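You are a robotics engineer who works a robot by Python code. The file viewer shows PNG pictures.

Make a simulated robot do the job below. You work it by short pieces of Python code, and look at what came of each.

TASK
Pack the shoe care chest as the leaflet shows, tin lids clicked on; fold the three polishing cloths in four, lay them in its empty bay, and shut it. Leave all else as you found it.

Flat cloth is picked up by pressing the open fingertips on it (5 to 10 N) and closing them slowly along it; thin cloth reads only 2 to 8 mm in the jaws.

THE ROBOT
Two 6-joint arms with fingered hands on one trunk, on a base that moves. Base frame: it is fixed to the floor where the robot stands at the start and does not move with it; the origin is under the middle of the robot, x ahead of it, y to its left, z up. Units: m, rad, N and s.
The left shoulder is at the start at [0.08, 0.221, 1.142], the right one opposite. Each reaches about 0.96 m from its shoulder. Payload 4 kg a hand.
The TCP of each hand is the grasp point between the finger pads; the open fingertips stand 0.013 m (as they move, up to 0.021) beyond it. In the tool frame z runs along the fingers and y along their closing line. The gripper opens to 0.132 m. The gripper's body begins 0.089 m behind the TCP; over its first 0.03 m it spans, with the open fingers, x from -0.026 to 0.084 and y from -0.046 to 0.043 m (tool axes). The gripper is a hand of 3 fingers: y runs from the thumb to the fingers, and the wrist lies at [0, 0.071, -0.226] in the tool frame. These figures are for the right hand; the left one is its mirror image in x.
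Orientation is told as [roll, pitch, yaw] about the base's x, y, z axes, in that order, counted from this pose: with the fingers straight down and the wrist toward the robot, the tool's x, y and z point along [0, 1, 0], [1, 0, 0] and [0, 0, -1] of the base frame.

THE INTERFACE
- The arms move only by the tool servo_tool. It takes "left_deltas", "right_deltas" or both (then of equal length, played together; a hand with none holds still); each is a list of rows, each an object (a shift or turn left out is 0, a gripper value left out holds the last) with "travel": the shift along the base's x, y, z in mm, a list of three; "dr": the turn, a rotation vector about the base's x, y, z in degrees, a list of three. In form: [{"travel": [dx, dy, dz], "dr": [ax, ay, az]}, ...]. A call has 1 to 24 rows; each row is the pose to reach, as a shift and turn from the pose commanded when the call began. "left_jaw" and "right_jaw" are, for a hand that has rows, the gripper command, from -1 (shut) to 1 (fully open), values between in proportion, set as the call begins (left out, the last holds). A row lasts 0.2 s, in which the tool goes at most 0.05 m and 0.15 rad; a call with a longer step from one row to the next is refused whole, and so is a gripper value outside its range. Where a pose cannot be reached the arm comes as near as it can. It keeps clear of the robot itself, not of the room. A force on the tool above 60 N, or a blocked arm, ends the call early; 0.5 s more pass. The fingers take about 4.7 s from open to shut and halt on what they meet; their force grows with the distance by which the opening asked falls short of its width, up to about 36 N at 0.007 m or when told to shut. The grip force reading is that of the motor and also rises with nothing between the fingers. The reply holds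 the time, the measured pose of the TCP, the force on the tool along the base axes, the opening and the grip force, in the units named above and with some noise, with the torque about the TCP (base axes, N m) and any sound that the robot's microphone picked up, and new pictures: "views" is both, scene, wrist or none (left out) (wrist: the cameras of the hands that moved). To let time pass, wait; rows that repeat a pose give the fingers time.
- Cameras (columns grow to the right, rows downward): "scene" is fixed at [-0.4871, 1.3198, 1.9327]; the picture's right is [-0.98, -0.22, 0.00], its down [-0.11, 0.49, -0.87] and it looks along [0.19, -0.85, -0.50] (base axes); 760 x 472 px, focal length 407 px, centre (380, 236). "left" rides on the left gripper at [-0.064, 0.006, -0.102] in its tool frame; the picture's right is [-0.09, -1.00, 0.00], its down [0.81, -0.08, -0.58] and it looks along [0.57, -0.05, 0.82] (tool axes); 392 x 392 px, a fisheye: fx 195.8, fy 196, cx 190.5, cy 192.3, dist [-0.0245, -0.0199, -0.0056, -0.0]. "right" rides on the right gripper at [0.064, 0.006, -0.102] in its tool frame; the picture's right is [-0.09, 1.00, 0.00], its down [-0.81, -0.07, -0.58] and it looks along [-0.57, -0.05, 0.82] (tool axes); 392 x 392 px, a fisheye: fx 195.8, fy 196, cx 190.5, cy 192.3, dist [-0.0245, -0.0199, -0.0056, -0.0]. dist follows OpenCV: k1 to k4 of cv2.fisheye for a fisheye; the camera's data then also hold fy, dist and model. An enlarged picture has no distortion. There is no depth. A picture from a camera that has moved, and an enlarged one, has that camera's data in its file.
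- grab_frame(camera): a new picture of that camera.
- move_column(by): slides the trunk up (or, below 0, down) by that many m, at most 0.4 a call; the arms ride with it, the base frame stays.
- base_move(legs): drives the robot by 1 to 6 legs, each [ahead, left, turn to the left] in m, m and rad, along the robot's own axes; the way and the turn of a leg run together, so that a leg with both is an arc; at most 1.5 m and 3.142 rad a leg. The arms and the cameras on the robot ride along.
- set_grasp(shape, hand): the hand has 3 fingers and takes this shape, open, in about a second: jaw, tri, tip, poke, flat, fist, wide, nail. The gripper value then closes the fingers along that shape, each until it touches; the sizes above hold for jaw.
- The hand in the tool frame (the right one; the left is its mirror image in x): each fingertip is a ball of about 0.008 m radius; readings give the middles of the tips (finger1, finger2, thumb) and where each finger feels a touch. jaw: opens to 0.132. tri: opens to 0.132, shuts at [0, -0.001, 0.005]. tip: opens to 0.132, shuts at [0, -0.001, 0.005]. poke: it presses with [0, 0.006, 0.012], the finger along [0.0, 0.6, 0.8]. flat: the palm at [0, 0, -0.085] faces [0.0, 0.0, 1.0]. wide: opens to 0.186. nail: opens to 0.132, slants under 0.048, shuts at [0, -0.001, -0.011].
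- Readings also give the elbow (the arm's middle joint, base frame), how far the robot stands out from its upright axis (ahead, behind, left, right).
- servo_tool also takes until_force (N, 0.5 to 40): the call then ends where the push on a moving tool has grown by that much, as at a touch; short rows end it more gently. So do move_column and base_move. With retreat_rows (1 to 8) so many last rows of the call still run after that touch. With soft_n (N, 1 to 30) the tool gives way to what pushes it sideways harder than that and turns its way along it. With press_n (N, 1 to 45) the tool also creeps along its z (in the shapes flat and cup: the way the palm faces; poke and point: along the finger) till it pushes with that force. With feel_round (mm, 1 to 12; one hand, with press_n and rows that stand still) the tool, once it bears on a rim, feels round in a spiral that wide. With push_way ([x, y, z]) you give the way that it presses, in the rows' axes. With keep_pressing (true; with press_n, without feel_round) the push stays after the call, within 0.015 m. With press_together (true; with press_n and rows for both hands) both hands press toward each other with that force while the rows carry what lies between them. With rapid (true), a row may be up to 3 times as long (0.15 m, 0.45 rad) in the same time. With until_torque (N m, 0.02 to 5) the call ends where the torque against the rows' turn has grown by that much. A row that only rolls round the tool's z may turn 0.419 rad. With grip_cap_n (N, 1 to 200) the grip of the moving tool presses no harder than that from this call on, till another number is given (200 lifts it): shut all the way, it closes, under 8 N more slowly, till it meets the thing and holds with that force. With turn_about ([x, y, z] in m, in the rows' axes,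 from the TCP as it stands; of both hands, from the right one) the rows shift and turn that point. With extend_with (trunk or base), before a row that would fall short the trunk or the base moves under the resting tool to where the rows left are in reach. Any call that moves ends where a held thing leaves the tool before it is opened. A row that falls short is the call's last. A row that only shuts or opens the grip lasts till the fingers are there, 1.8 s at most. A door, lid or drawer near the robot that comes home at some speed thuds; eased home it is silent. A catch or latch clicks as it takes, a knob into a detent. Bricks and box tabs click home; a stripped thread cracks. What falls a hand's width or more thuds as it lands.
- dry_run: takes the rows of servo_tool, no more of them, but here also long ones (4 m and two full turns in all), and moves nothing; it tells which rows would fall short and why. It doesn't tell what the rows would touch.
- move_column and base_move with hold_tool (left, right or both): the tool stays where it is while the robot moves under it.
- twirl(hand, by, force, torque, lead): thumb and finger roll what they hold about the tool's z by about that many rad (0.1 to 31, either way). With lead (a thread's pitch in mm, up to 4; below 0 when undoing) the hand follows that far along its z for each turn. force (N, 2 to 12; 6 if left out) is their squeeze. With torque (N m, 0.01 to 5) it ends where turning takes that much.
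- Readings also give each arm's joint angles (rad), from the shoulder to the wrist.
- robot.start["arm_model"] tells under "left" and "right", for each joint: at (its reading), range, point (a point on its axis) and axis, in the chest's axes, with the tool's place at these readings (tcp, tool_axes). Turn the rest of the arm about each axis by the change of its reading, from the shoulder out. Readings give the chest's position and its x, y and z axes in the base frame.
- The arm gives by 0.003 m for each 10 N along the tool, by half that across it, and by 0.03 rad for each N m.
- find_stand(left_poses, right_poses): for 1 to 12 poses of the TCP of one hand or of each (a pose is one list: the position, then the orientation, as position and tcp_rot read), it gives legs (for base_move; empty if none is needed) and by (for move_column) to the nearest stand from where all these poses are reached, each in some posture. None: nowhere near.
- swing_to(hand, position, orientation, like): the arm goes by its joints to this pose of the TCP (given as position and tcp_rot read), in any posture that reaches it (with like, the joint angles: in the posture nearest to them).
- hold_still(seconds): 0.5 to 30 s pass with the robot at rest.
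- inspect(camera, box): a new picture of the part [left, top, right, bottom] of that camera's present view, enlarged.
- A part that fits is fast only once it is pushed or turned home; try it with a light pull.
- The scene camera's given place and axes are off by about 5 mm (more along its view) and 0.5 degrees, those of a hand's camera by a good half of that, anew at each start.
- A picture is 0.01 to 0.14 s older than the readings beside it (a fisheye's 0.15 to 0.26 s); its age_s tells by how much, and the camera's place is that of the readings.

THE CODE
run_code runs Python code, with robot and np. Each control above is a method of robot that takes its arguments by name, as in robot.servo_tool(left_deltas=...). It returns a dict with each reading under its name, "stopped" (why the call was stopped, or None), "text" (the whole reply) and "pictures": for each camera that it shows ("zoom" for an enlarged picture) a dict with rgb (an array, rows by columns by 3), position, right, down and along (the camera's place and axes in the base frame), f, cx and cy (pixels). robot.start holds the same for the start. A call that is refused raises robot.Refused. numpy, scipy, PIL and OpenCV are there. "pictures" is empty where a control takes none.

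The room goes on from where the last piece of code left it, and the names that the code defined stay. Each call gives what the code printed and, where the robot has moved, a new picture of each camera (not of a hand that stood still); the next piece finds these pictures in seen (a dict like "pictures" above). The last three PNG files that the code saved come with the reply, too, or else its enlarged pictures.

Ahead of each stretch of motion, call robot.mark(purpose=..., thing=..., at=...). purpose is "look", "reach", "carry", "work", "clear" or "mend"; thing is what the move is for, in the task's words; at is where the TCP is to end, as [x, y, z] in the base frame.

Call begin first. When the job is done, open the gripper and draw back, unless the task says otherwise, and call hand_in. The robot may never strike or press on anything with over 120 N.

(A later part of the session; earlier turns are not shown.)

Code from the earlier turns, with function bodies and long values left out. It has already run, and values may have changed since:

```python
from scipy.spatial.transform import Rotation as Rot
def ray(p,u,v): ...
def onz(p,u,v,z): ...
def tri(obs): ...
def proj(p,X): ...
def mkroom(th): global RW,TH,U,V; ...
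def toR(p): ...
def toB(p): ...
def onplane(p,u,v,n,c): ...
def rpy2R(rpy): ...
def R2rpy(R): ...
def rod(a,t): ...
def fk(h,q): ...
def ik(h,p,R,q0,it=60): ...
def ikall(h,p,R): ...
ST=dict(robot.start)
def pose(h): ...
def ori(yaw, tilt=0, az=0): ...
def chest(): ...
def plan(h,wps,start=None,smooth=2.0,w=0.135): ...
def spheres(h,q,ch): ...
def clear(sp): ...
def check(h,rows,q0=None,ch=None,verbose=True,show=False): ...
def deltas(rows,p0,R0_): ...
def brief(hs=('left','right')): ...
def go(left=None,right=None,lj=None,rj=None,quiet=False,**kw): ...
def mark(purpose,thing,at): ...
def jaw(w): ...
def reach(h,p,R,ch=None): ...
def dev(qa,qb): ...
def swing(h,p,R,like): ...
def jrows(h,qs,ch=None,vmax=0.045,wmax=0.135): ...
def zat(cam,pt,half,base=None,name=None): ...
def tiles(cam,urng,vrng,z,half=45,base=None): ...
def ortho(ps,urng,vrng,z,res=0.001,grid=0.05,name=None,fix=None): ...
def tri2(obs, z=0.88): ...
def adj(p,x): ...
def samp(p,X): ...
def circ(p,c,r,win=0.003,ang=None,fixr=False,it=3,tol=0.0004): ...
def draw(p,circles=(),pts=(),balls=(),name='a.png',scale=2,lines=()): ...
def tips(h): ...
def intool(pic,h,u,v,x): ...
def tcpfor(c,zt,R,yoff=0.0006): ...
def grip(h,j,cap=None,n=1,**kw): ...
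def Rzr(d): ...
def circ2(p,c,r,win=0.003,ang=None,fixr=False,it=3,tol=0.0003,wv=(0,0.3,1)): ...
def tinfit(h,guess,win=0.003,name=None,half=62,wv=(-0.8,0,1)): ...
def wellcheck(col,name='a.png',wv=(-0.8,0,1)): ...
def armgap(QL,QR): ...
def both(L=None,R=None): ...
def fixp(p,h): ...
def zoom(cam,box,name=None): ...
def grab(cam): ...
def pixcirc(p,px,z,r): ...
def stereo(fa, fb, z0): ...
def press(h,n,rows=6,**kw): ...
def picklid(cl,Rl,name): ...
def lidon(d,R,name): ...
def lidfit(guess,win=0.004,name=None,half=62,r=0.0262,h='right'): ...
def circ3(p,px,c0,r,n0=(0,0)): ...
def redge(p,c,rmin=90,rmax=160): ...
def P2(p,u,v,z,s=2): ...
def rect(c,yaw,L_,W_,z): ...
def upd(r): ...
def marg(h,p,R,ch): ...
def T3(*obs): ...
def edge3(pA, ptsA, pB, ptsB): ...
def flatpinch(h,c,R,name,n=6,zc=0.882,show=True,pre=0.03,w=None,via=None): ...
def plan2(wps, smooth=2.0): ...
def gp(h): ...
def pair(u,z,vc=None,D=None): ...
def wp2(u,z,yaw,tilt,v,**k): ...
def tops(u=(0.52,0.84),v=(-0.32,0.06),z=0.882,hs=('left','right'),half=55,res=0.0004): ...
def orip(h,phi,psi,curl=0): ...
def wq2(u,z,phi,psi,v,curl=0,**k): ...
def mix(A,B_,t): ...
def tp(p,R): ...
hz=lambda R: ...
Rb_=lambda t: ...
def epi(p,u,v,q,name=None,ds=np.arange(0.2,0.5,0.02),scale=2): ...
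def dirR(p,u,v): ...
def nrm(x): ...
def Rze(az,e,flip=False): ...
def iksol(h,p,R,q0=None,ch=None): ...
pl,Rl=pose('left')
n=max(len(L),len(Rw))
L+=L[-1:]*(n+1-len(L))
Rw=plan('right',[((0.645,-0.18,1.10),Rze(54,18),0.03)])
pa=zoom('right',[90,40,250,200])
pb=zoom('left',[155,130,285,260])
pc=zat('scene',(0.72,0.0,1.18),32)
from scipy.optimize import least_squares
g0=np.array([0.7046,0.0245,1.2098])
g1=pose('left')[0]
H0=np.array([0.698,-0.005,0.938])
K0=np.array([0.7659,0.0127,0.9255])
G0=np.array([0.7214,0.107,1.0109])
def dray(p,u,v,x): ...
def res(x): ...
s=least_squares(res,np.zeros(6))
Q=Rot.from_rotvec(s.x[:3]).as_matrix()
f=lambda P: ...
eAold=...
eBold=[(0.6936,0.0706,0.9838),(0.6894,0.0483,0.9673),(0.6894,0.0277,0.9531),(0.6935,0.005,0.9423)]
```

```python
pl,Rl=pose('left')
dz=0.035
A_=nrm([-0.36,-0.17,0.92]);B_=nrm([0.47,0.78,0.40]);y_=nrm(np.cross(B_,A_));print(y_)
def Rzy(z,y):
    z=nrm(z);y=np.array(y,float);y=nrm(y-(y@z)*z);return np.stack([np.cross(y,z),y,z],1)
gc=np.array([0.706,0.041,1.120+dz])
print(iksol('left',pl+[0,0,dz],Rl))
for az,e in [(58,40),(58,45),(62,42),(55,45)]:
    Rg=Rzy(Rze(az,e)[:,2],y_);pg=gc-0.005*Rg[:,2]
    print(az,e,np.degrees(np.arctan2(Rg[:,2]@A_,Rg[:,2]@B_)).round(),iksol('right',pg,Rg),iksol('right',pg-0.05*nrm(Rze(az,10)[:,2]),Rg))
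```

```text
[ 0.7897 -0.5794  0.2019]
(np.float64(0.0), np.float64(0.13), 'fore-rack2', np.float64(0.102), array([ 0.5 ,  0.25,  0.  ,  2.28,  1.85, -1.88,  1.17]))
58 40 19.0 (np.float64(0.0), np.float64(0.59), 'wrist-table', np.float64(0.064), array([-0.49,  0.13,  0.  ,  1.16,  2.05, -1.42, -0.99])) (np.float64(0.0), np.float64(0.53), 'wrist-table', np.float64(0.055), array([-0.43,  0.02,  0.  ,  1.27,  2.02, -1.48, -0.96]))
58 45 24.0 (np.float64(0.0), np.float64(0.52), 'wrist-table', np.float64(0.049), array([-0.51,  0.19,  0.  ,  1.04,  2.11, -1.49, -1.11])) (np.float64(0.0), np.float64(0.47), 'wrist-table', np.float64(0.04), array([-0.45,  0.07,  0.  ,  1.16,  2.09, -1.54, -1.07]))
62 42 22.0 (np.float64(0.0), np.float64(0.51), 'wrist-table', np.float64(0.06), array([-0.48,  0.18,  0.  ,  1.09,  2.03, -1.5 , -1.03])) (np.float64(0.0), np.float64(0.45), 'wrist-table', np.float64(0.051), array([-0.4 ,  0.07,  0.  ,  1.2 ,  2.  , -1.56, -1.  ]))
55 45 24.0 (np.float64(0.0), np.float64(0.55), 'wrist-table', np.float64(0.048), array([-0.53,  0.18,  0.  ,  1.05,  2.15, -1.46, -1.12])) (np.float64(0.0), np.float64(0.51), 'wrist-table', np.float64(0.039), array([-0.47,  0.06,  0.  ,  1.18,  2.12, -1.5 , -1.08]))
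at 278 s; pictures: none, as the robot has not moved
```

```python
dz=0.045;gc=np.array([0.706,0.041,1.120+dz])
Rg=Rzy(Rze(62,48)[:,2],y_);pg=gc-0.005*Rg[:,2];ap=nrm(Rze(60,12)[:,2])
L=plan('left',[(pl+[0,0,dz],Rl,0.018)])
Rw=plan('right',[(pg-0.055*ap,Rg,0.035)]);Rw+=Rw[-1:]
both(L,Rw)
mark('reach','orange polishing cloth',pg)
r=go(L,Rw)
pa_=pa
pa=zoom('right',[130,100,250,220]); draw(pa,name='a.png',scale=3,pts=[f(x)+[0,0,dz] for x in eAold+eBold+[H0]]+[gc])
pc=zat('scene',(0.71,0.03,1.18),24); draw(pc,name='c.png',pts=[f(H0)+[0,0,dz],gc])
```

```text
left rows 5 ikerr 0.0000 margin 0.10 (5, 0) dq 0.04 qend [ 0.5   0.28  0.    2.29  1.86 -1.87  1.2 ] [('fore-rack2', 0.099, 0), ('fore-rack3', 0.099, 0), ('wrist-rack2', 0.112, 0)]
right rows 9 ikerr 0.0000 margin 0.15 (5, 0) dq 0.14 qend [-0.43  0.11  0.    1.12  2.07 -1.62 -1.11] [('wrist-table', 0.041, 8), ('fore-table', 0.088, 6), ('hand-table', 0.097, 8)]
arm gap 0.202 ('upper', 'fing', 7)
["left joints allow a turn about the tool's z of: [0.175, -1.92]", "right joints allow a turn about the tool's z of: [0.698, -1.571]"]
left p [0.7301 0.0612 1.39  ] z [ 0.7   -0.688 -0.19 ] yaw 46.3 F [ 0.5  2.5 -2.2] w 0.0 g 25.0 q [ 0.51  0.27  0.    2.3   1.87 -1.87  1.21]
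right p [ 0.6771 -0.0075  1.1499] z [0.308 0.592 0.744] yaw -38.3 F [-6.1  0.9  0.4] w 0.0346 g 0.1 q [-0.43  0.1   0.    1.13  2.07 -1.62 -1.11]
at 280 s; pictures: scene, right, left, a.png, c.png
```

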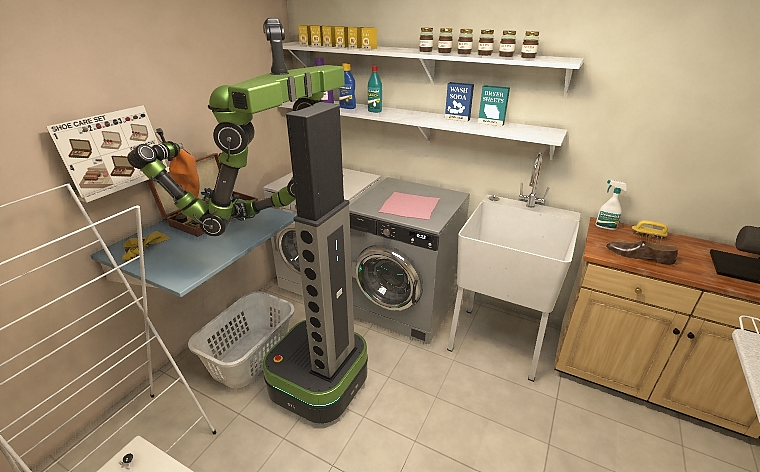

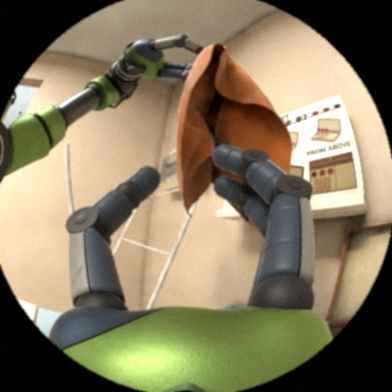

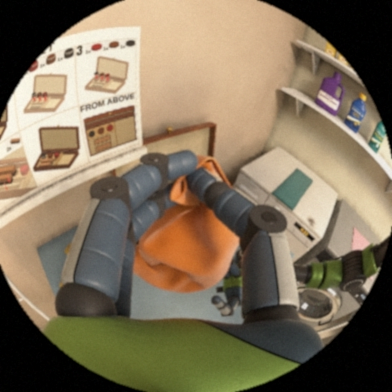

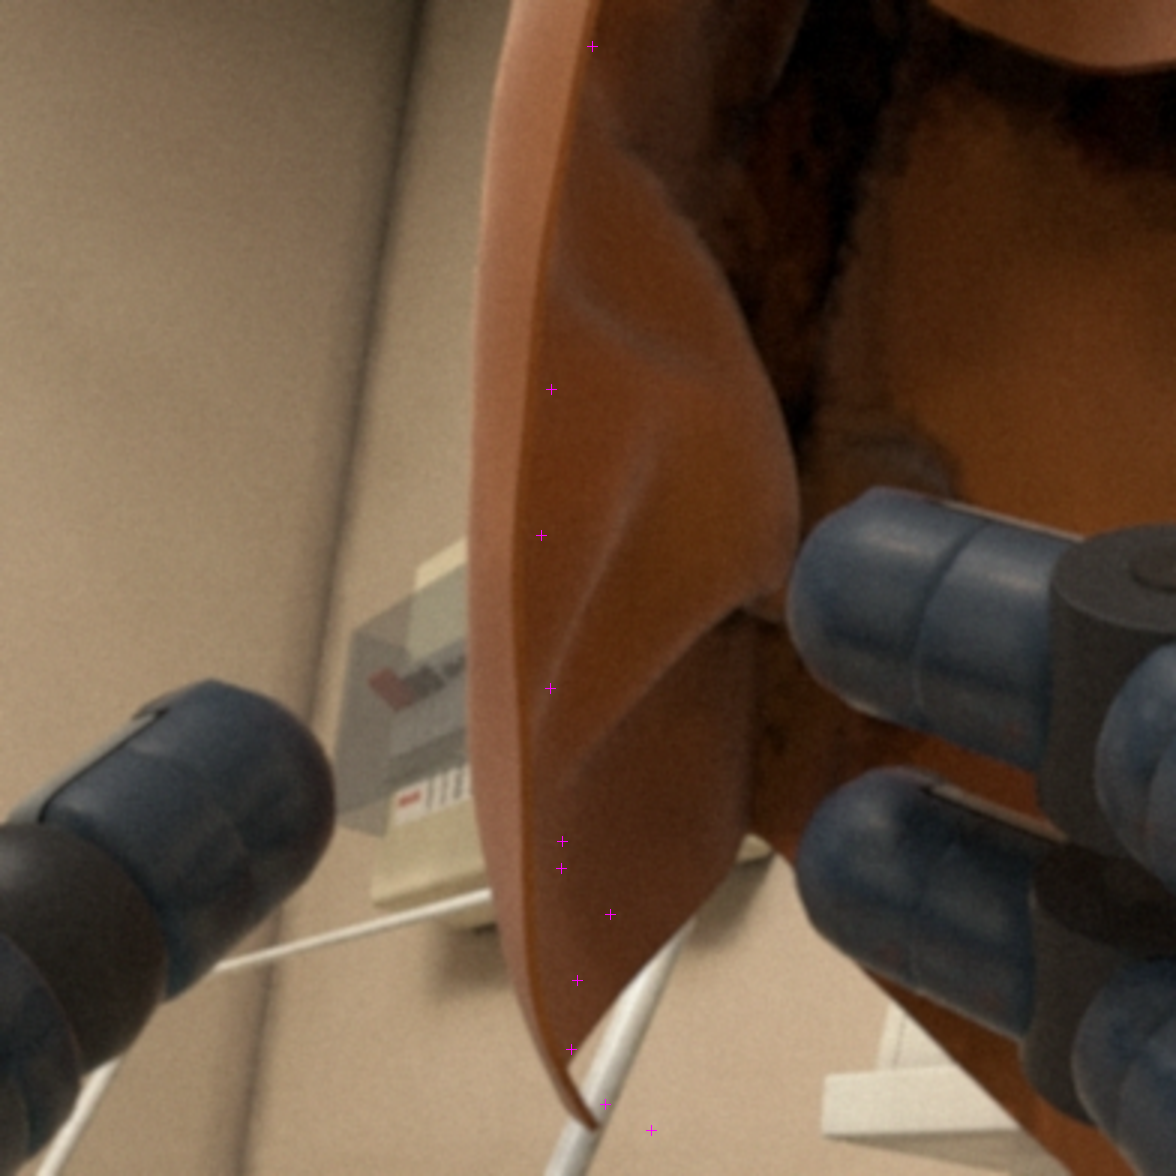

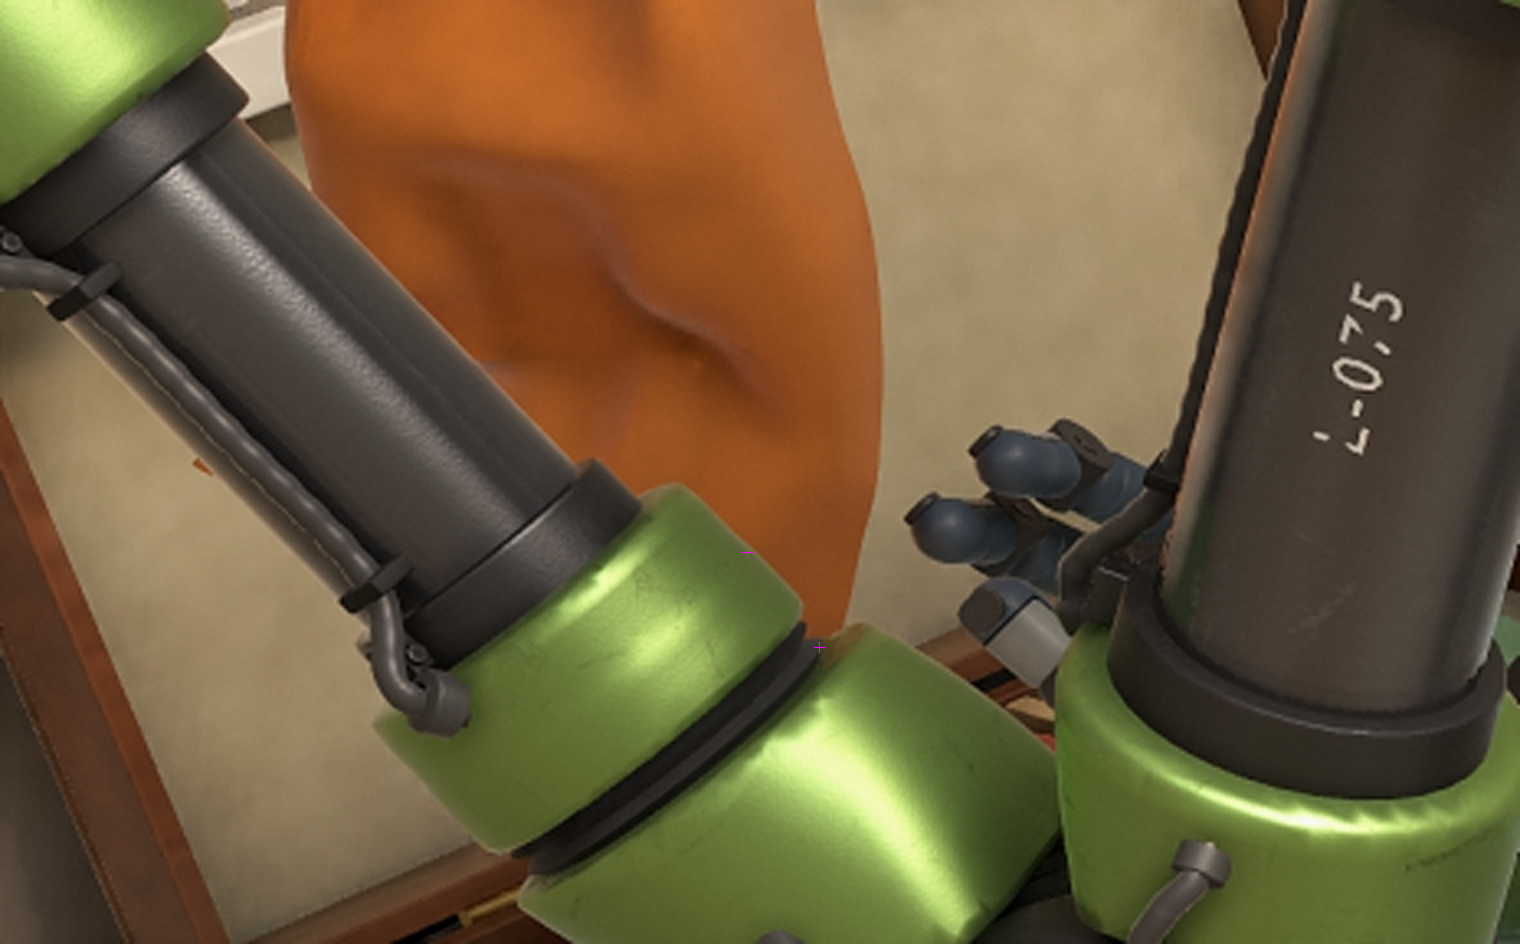

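```python
ps=dict(pa_);ps['position']=np.array(pa_['position'])+[0,0,0.0447]
print(T3((ps,582/3,992/3),(pa,598/3,1130/3)))
print(edge3(pa,np.array([(575,100),(540,300),(518,520),(525,750),(535,980)])/3,pc,np.array([(820,20),(850,150),(875,250),(884,370),(876,490),(848,620)])/2).round(4))
print(pg,gc)
```

```text
(array([0.7124, 0.0368, 1.1337]), [0.0008, 0.0008])
[[0.6797 0.0107 1.226  0.    ]
 [0.6803 0.0138 1.2067 0.0002]
 [0.6831 0.0181 1.1866 0.    ]
 [0.689  0.0218 1.1664 0.    ]
 [0.6958 0.0263 1.1462 0.0002]]
[0.7044 0.038  1.1613] [0.706 0.041 1.165]
at 280 s; pictures: none, as the robot has not moved
```

```python
gc=np.array([0.704,0.042,1.165]);pg=gc-0.005*Rg[:,2]
Rw=plan('right',[(pg,Rg,0.02)],smooth=1.5);Rw+=Rw[-1:]
both(None,Rw)
r=go(None,Rw)
pa=zoom('right',[130,100,250,220]); draw(pa,name='a.png',scale=2)
mark('work','orange polishing cloth',pg)
r=grip('right',-1,30,n=2)
pb=zoom('right',[130,100,250,220]); draw(pb,name='b.png',scale=2)
```

```text
right rows 6 ikerr 0.0000 margin 0.39 (5, 0) dq 0.04 qend [-0.5   0.23  0.    1.    2.1  -1.56 -1.14] [('wrist-table', 0.042, 0), ('fore-table', 0.089, 0), ('hand-table', 0.098, 0)]
arm gap 0.194 ('fing', 'fing', 4)
["right joints allow a turn about the tool's z of: [0.698, -1.571]"]
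right p [0.7027 0.0389 1.1606] z [0.311 0.592 0.743] yaw -38.3 F [-6.7  1.3  0.7] w 0.0346 g 0.0 q [-0.5   0.22  0.    1.01  2.09 -1.56 -1.14]
None [] t 284.6 tips [[0.0125, 0.0026, 0.0064], [-0.0119, 0.0051, 0.0046], [0.0003, -0.0039, 0.0036]]
right p [0.7029 0.0392 1.1609] z [0.311 0.592 0.743] yaw -38.3 F [-6.9  1.3  0.7] w 0.0 g 29.8 q [-0.5   0.22  0.    1.01  2.09 -1.56 -1.14]
at 285 s; pictures: scene, right, a.png, b.png
```

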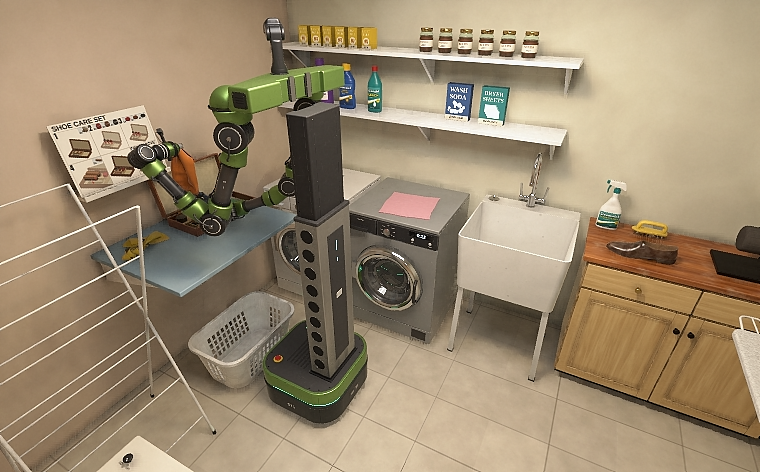

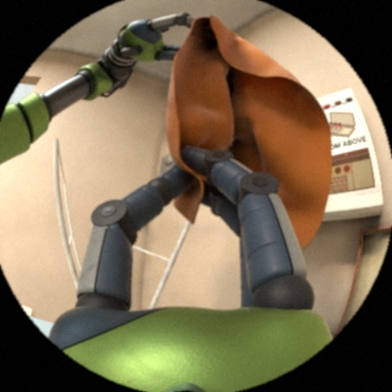

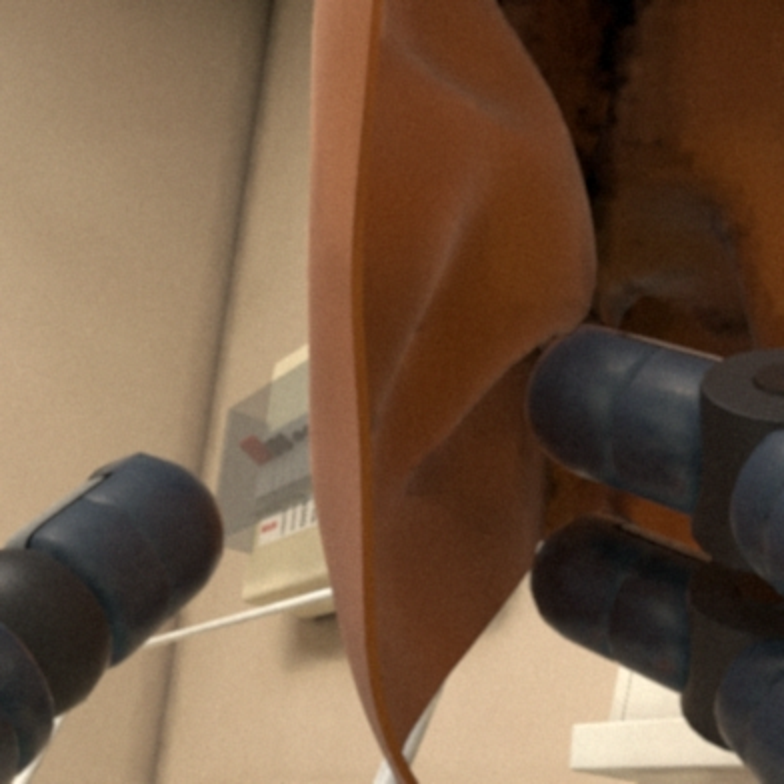

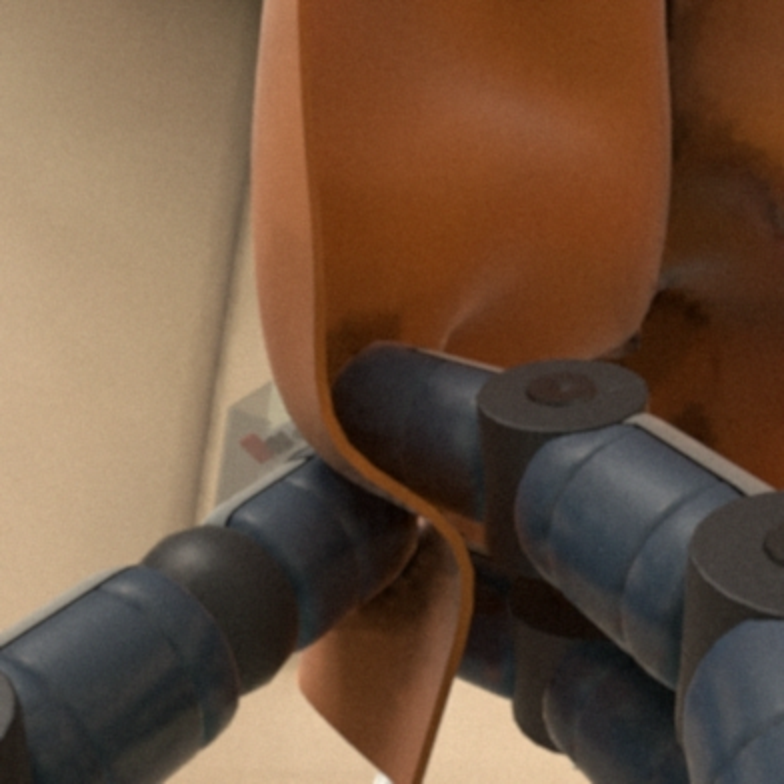

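```python
pl,Rl=pose('left');pr,Rr=pose('right')
for phi in (65,75,85):
    for psi in (0,15,30):
        print(phi,psi,[float(x) if not isinstance(x,(str,np.ndarray)) else x for x in iksol('right',(0.74,-0.13,1.27),orip('right',phi,psi))])
for p in [(0.73,0.09,1.24),(0.73,0.08,1.18)]:
    print(p,iksol('left',p,Rl))
```

```text
65 0 [0.0885, 0.0, 'upper-table', 0.241, array([-0.7 ,  0.24,  0.  ,  2.38, -0.35, -2.01,  0.43])]
65 15 [0.0591, 0.0, 'upper-table', 0.238, array([-0.53,  0.17,  0.  ,  2.45, -0.04, -2.01,  0.29])]
65 30 [0.0348, 0.0, 'upper-table', 0.236, array([-0.34,  0.14,  0.  ,  2.45,  0.3 , -2.01,  0.13])]
75 0 [0.0, 0.02, 'upper-table', 0.246, array([-0.75,  0.12,  0.  ,  2.39, -0.44, -1.99,  0.46])]
75 15 [0.0, 0.1, 'upper-table', 0.25, array([-0.58,  0.05,  0.  ,  2.47, -0.14, -1.9 ,  0.26])]
75 30 [0.0, 0.09, 'upper-table', 0.251, array([-0.37,  0.02,  0.  ,  2.48,  0.2 , -1.86,  0.02])]
85 0 [0.0, 0.19, 'upper-table', 0.258, array([-0.79,  0.01,  0.  ,  2.38, -0.53, -1.74,  0.52])]
85 15 [0.0, 0.1, 'upper-table', 0.269, array([-0.62, -0.08,  0.  ,  2.47, -0.23, -1.63,  0.26])]
85 30 [0.0, 0.09, 'upper-table', 0.274, array([-0.4 , -0.1 ,  0.  ,  2.48,  0.12, -1.59, -0.05])]
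(0.73, 0.09, 1.24) (np.float64(0.0081), np.float64(0.0), 'wrist-rack2', np.float64(0.054), array([ 0.57,  0.05,  0.  ,  2.05,  1.73, -2.01,  0.72]))
(0.73, 0.08, 1.18) (np.float64(0.0078), np.float64(0.0), 'wrist-rack2', np.float64(0.049), array([ 0.55, -0.02,  0.  ,  1.94,  1.63, -2.01,  0.52]))
at 285 s; pictures: none, as the robot has not moved
```

```python
print(Rl.round(2))
Rl2=Rzy([0.75,-0.65,-0.05],[0.65,0.75,0])
Rr2=orip('right',78,12)
L,Rw=plan2([((0.725,0.035,1.35),Rl,(0.715,-0.11,1.19),mix(Rr,Rr2,0.5) if mix.__code__.co_argcount==3 else None,0.035),((0.72,-0.005,1.27),Rl2,(0.725,-0.21,1.27),Rr2,0.035)])
print([round(float(np.linalg.norm(a[0]-b[0])),3) for a,b in zip(L,Rw)])
both(L,Rw)
```

```text
[[-0.19  0.69  0.7 ]
 [ 0.08  0.72 -0.69]
 [-0.98 -0.07 -0.19]]
[0.229, 0.224, 0.219, 0.215, 0.212, 0.211, 0.212, 0.213, 0.21, 0.203, 0.197, 0.193, 0.192, 0.194, 0.198, 0.203, 0.205]
left rows 17 ikerr 0.0000 margin 0.14 (5, 0) dq 0.07 qend [ 0.33 -0.12  0.    2.24  1.63 -1.74  0.59] [('fore-rack2', 0.103, 0), ('fore-rack3', 0.103, 0), ('wrist-rack2', 0.123, 10)]
right rows 17 ikerr 0.0214 margin 0.00 (3, 14) dq 0.17 qend [-0.39 -0.11  0.    2.57 -0.08 -1.83  0.15] [('wrist-table', 0.058, 0), ('fore-table', 0.104, 0), ('wrist-chest', 0.105, 0)]
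arm gap 0.135 ('fing', 'hand', 16)
at 285 s; pictures: none, as the robot has not moved
```

```python
Rr2=orip('right',78,12)
L,Rw=plan2([((0.73,0.035,1.35),Rl,(0.725,-0.115,1.195),mix(Rr,Rr2,0.5),0.035),((0.74,0.005,1.27),Rl2,(0.752,-0.205,1.275),Rr2,0.035)])
print([round(float(np.linalg.norm(a[0]-b[0])),3) for a,b in zip(L,Rw)])
both(L,Rw)
assert check('right',Rw,verbose=False)[1]<1e-3
mark('carry','orange polishing cloth',(0.752,-0.205,1.275))
r=go(L+L[-1:],Rw)
pc=zat('scene',(0.75,-0.1,1.15),36); draw(pc,name='c.png')
```

```text
[0.229, 0.223, 0.218, 0.213, 0.211, 0.21, 0.211, 0.213, 0.21, 0.204, 0.198, 0.195, 0.195, 0.198, 0.202, 0.208, 0.21]
left rows 17 ikerr 0.0000 margin 0.14 (5, 0) dq 0.07 qend [ 0.34 -0.06  0.    2.18  1.63 -1.75  0.58] [('fore-rack2', 0.103, 0), ('fore-rack3', 0.103, 0), ('wrist-rack2', 0.125, 11)]
right rows 17 ikerr 0.0000 margin 0.03 (3, 16) dq 0.17 qend [-0.36 -0.03  0.    2.54 -0.06 -1.84  0.13] [('wrist-table', 0.058, 0), ('fore-table', 0.105, 0), ('wrist-chest', 0.105, 0)]
arm gap 0.144 ('fing', 'hand', 16)
["left joints allow a turn about the tool's z of: [3.491, -2.269]", "right joints allow a turn about the tool's z of: [2.618, -3.142]"]
left p [0.7403 0.0042 1.27  ] z [ 0.754 -0.655 -0.049] yaw 49.0 F [ 0.9  2.3 -1.5] w 0.0 g 25.0 q [ 0.35 -0.07  0.    2.19  1.64 -1.75  0.59]
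right p [ 0.7511 -0.2054  1.2747] z [ 0.958  0.204 -0.201] yaw -1.9 F [-5.  -0.4 -0.9] w 0.0 g 30.0 q [-0.38 -0.03  0.    2.55 -0.07 -1.84  0.15]
at 290 s; pictures: scene, right, left, c.png
```

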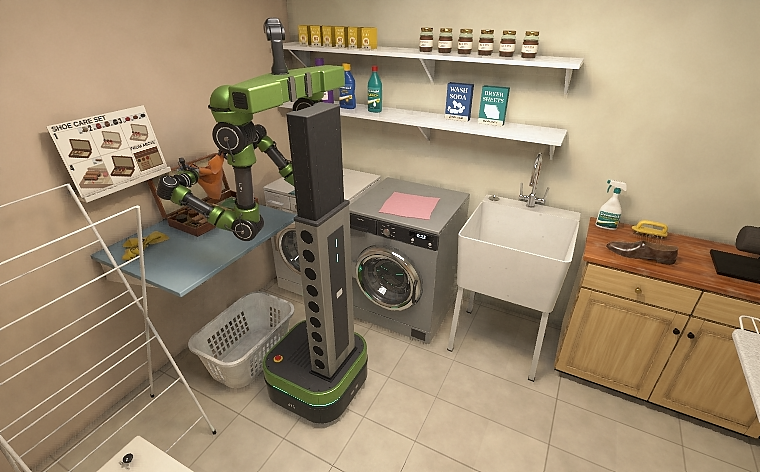

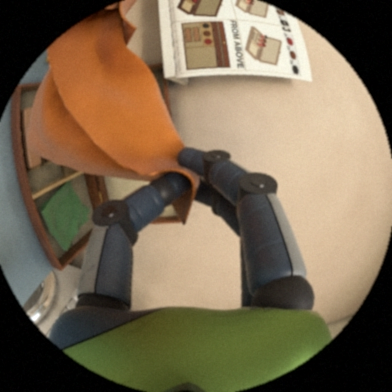

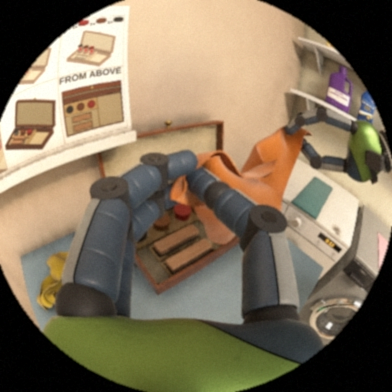

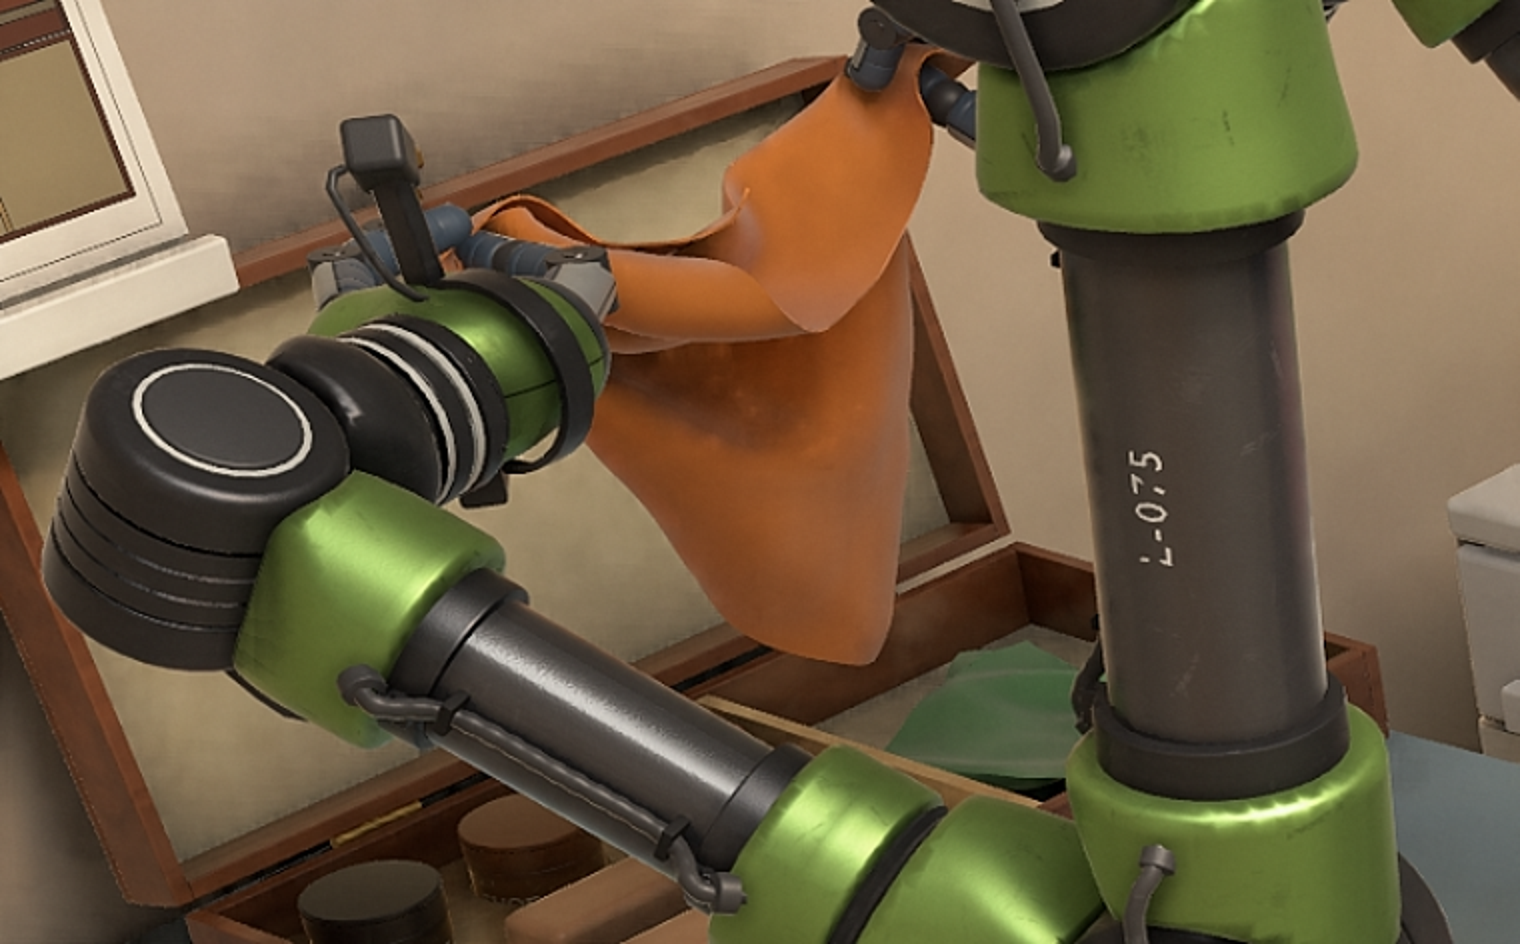

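```python
pl,Rl=pose('left')
Rl3=Rzy([0.62,-0.78,-0.05],[0.78,0.62,0])
L=plan('left',[(pl-0.004*Rl[:,2],Rl,0.01,3),(pl-0.055*Rl[:,2]+[0,0,-0.005],Rl,0.022),((0.675,0.02,1.12),Rl3,0.04)])
L+=L[-1:]*2
both(L,None)
mark('clear','orange polishing cloth',(0.675,0.02,1.12))
r=go(L,None,lj=jaw(0.036))
pc=zat('scene',(0.75,-0.17,1.10),36); draw(pc,name='c.png')
pb=zoom('left',[120,30,320,230]); draw(pb,name='b.png',scale=3)
pa=zoom('right',[20,80,220,280]); draw(pa,name='a.png',scale=2)
```

```text
left rows 14 ikerr 0.0250 margin 0.00 (5, 9) dq 0.11 qend [ 0.48 -0.17  0.    1.84  1.58 -2.01  0.12] [('wrist-rack2', 0.081, 8), ('wrist-rack3', 0.09, 6), ('fore-rack2', 0.11, 7)]
arm gap 0.144 ('fing', 'hand', 0)
['left hand out of reach, approached as far as the arm can: row 10 (row 10: joint 5 at its end (1 is at the shoulder); short by 0.012 m and 0.017 rad)', "left joints allow a turn about the tool's z of: [0.0, -1.745]"]
left p [0.6834 0.0257 1.1686] z [ 0.673 -0.737 -0.053] yaw 42.4 F [ 0.8  2.4 -2.1] w 0.037 g 0.0 q [ 0.49 -0.19  0.    2.    1.64 -2.01  0.28]
at 295 s; pictures: scene, left, c.png, b.png, a.png
```

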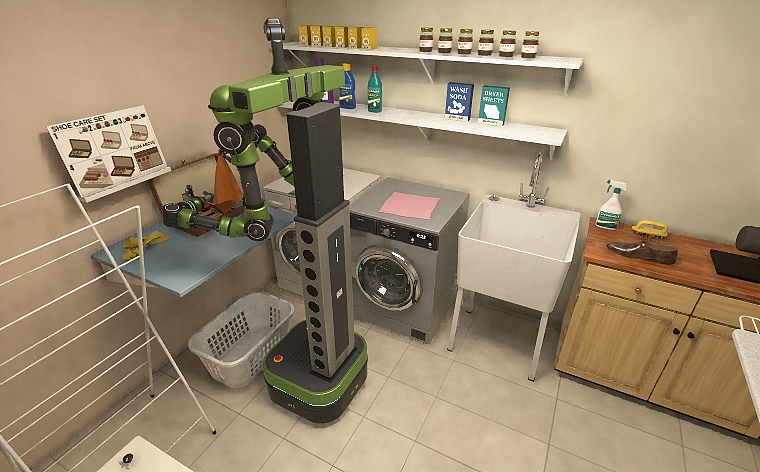

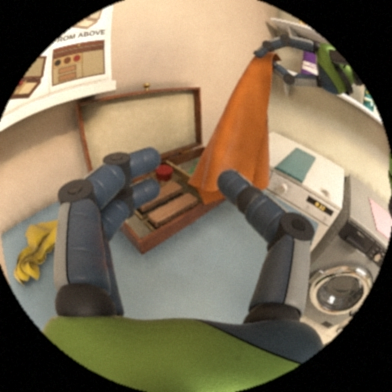

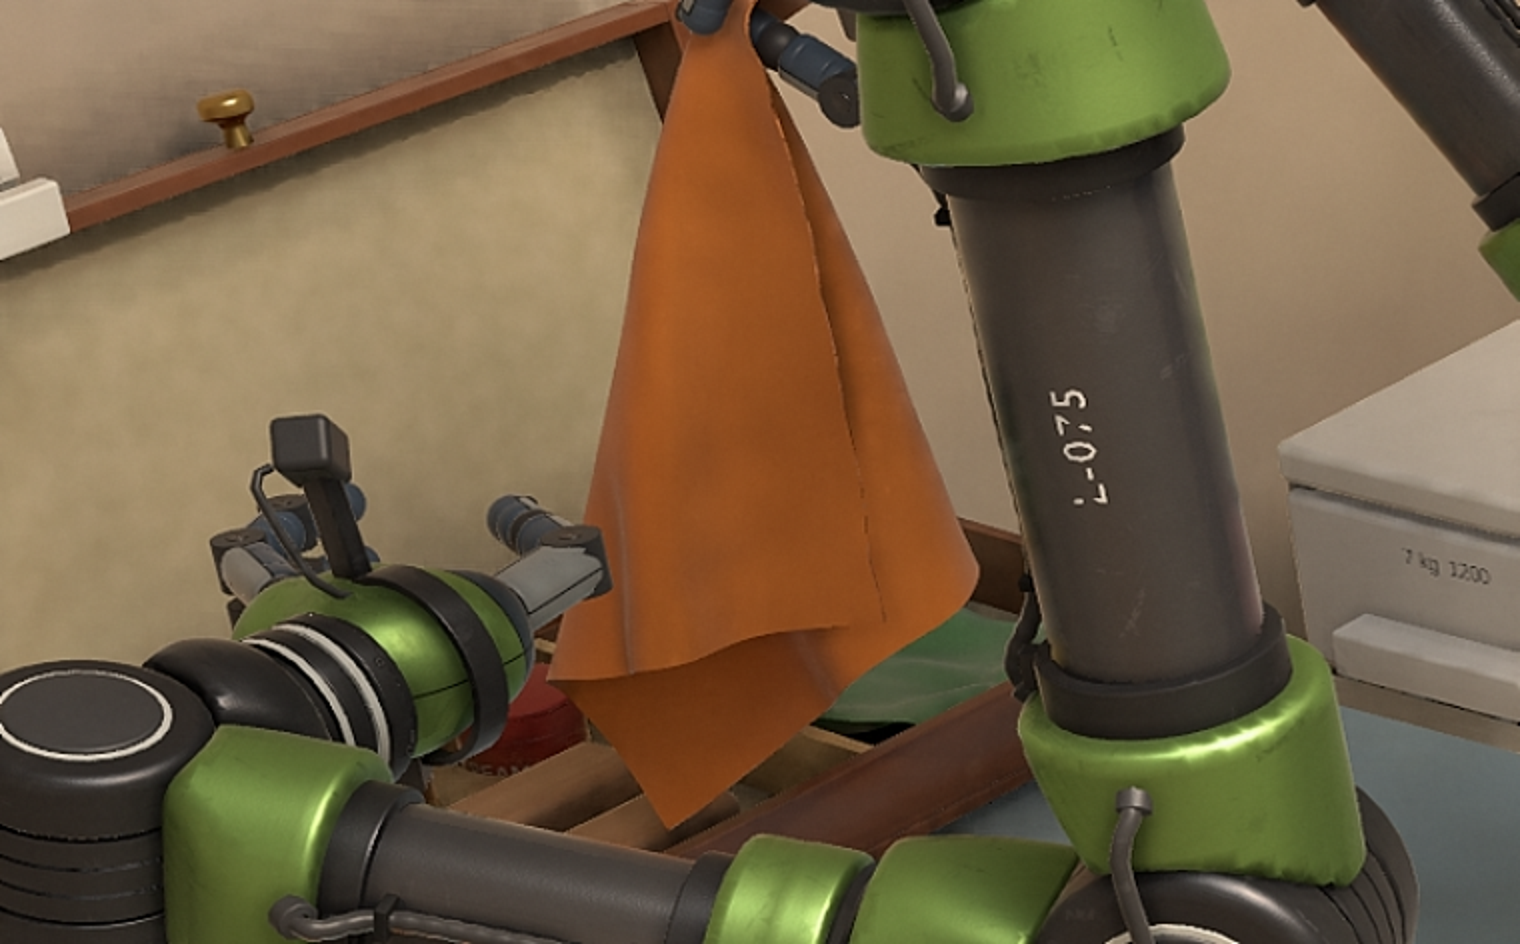

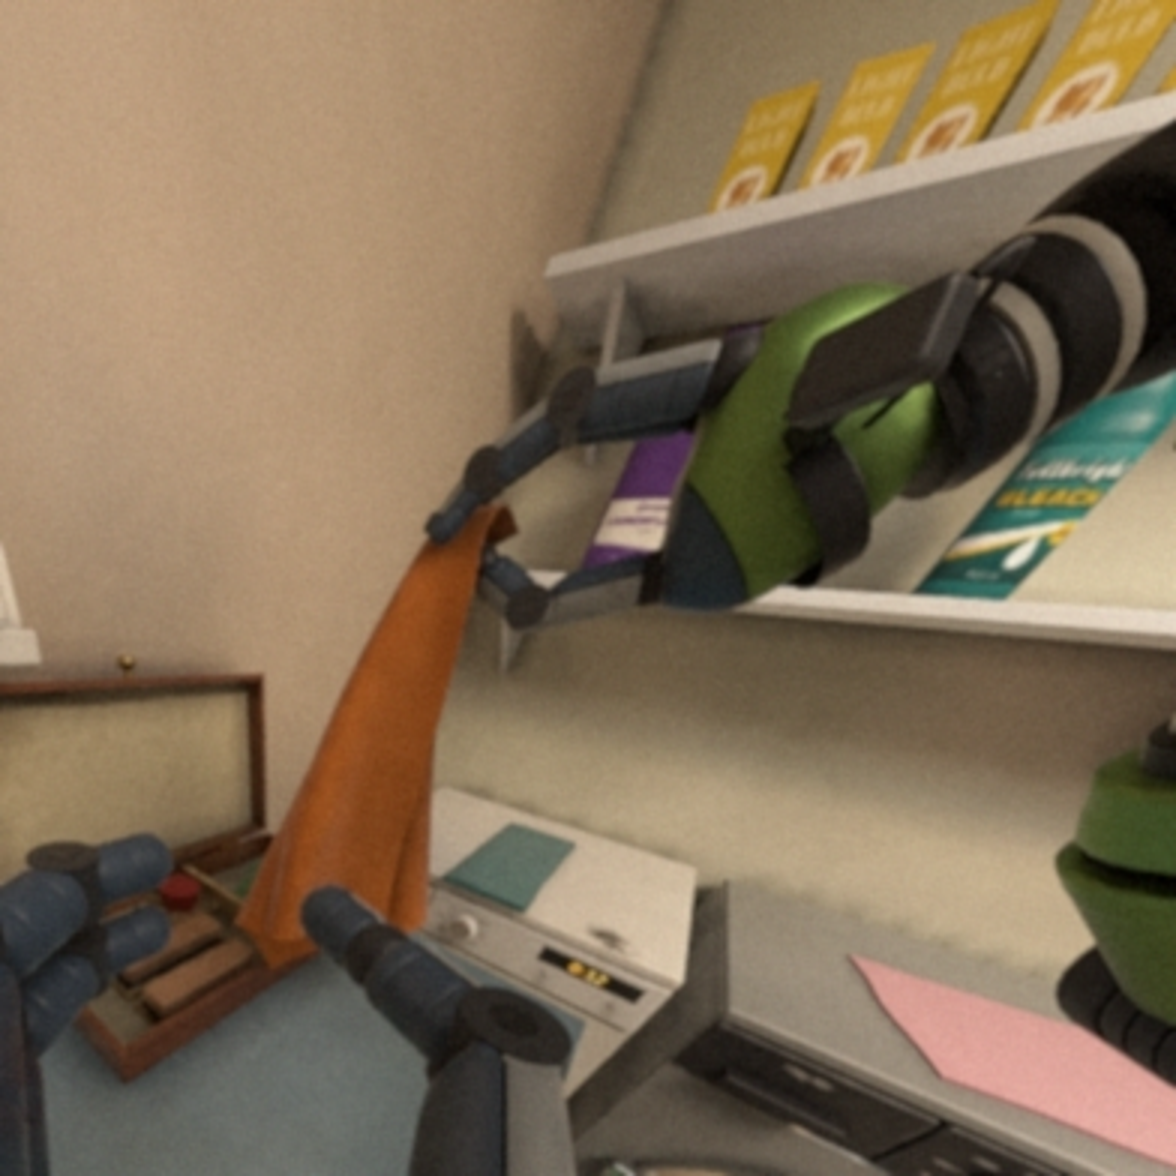

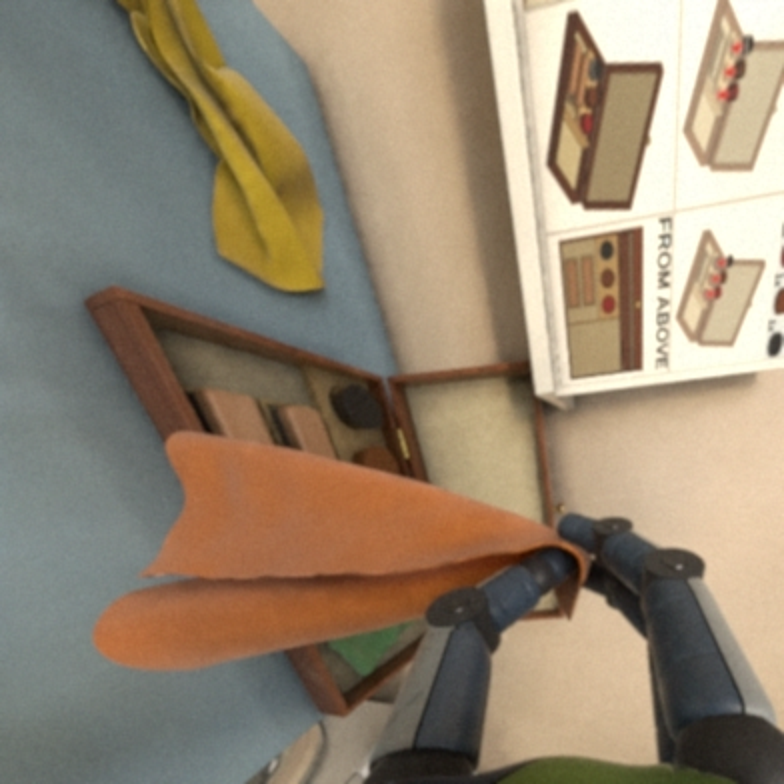

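```python
F=T3((pa,140/2,573/2),(pc,885/2,620/2));print('F',F)
print('bottom edge',edge3(pa,np.array([(142,572),(160,545),(178,515),(186,495),(175,468),(166,447),(178,433)])/2,pc,np.array([(885,620),(830,627),(770,632),(720,650),(680,665),(630,673),(550,680)])/2).round(4))
print('edge A',edge3(pa,np.array([(142,574),(190,576),(250,577),(320,575),(400,568),(480,558)])/2,pc,np.array([(885,620),(872,560),(858,470),(835,350),(812,250),(790,150),(765,70)])/2).round(4))
print('right cone',edge3(pa,np.array([(150,588),(110,605),(95,635),(110,660),(160,668)])/2,pc,np.array([(830,700),(900,645),(960,610),(978,580),(970,550)])/2).round(4))
pb2=zat('left',(0.73,-0.19,1.03),40); draw(pb2,name='b.png',scale=3,pts=[F[0]])
print(ST['left_tcp_position'] if 'left_tcp_position' in ST else list(ST))
```

```text
F (array([ 0.7188, -0.1926,  1.0351]), [0.0037, 0.0037])
bottom edge [[ 0.7194 -0.1926  1.035   0.0033]
 [ 0.7284 -0.1829  1.0355  0.0001]
 [ 0.7414 -0.1682  1.0364  0.0001]
 [ 0.7486 -0.1577  1.0379  0.0001]
 [ 0.7508 -0.1425  1.0386  0.    ]
 [ 0.7522 -0.1313  1.0391  0.    ]
 [ 0.7617 -0.1232  1.0356  0.0001]]
edge A [[ 0.7194 -0.1933  1.0347  0.0038]
 [ 0.7351 -0.2038  1.0267  0.0015]
 [ 0.7453 -0.2106  1.0569  0.    ]
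 [ 0.7382 -0.2061  1.1323  0.    ]
 [ 0.7332 -0.2001  1.1951  0.0001]
 [ 0.7311 -0.1952  1.2406  0.0001]]
right cone [[ 0.7185 -0.2057  1.025   0.    ]
 [ 0.7011 -0.207   1.0361  0.0001]
 [ 0.6902 -0.2143  1.0498  0.0023]
 [ 0.6907 -0.2218  1.0558  0.008 ]
 [ 0.7024 -0.235   1.0504  0.0102]]
['stopped', 'text', 'time', 'left_position', 'left_tcp_rot', 'left_ft_force', 'left_moment', 'left_width', 'left_gripper_force', 'left_shape', 'left_fingertips', 'left_joint angles', 'left_elbow', 'right_position', 'right_tcp_rot', 'right_ft_force', 'right_moment', 'right_width', 'right_gripper_force', 'right_shape', 'right_fingertips', 'right_joint angles', 'right_elbow', 'trunk travel left (down, up)', 'robot x, y, heading', 'stands out', 'chest position', 'chest axes', 'pictures', 'arm_model', "left joints allow a turn about the tool's z of", "right joints allow a turn about the tool's z of", 'left_mean force', 'right_mean force', 'left_touch', 'stopped in row 9 (left hand)', 'stopped in row 7 (left hand)', 'stopped in row 7 (right hand)', 'right_touch', 'stopped in row 6 (right hand)', 'heard', 'stopped in row 6 (left hand)', 'stopped in row 8 (right hand)', 'left hand out of reach, approached as far as the arm can']
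at 298 s; pictures: b.png
```

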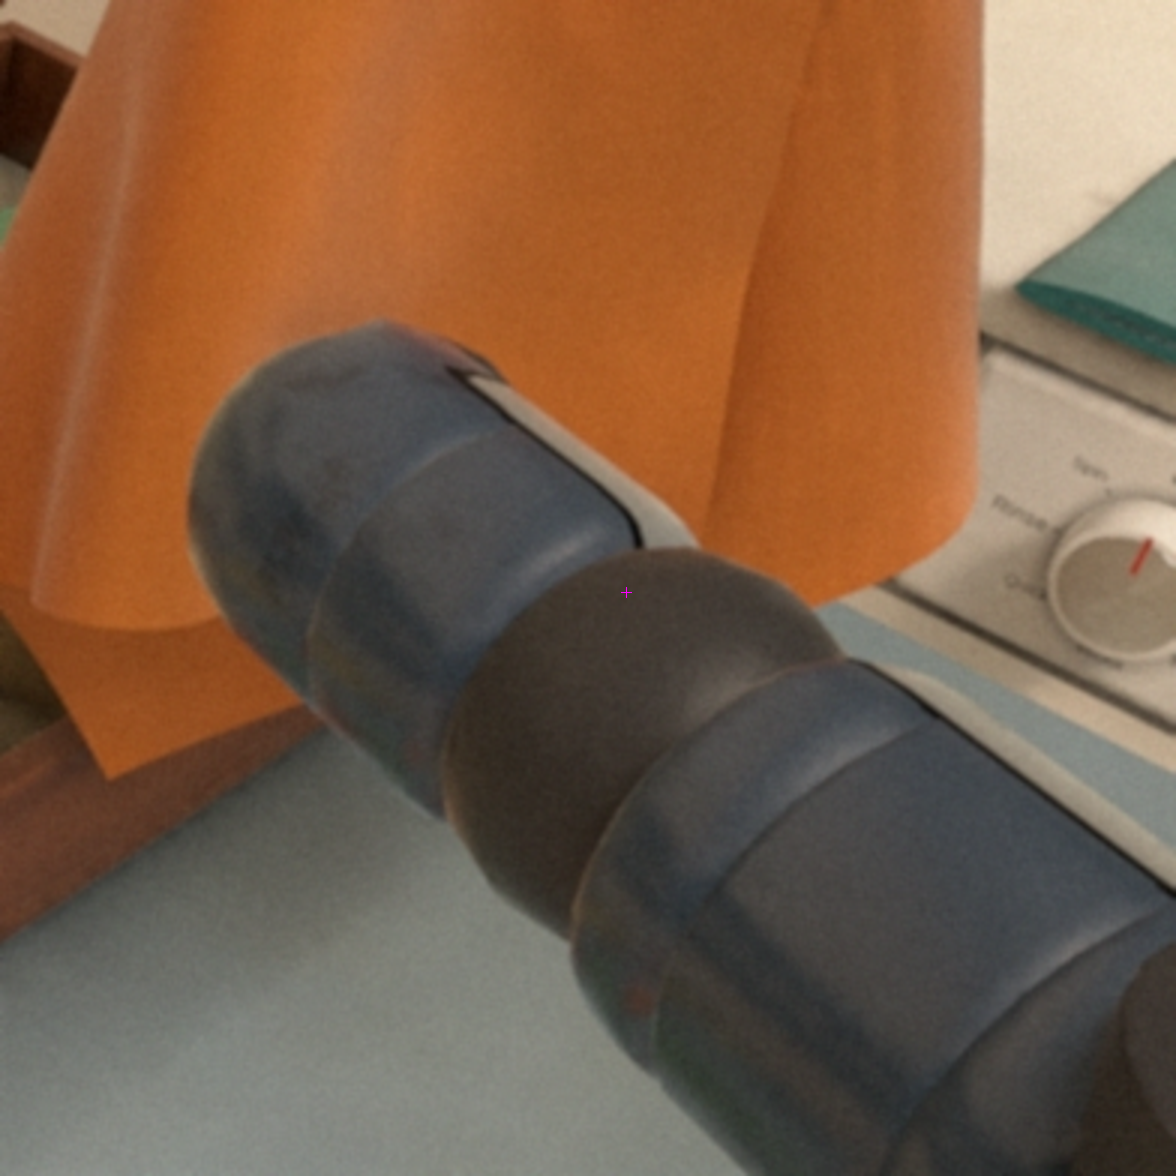

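```python
pc=zat('scene',(0.73,-0.19,1.08),26); draw(pc,name='c.png')
pa=zoom('right',[65,150,165,250]); draw(pa,name='a.png',scale=3)
pb=zoom('left',[190,130,290,230]); draw(pb,name='b.png',scale=2)
```

```text
at 299 s; pictures: c.png, a.png, b.png
```

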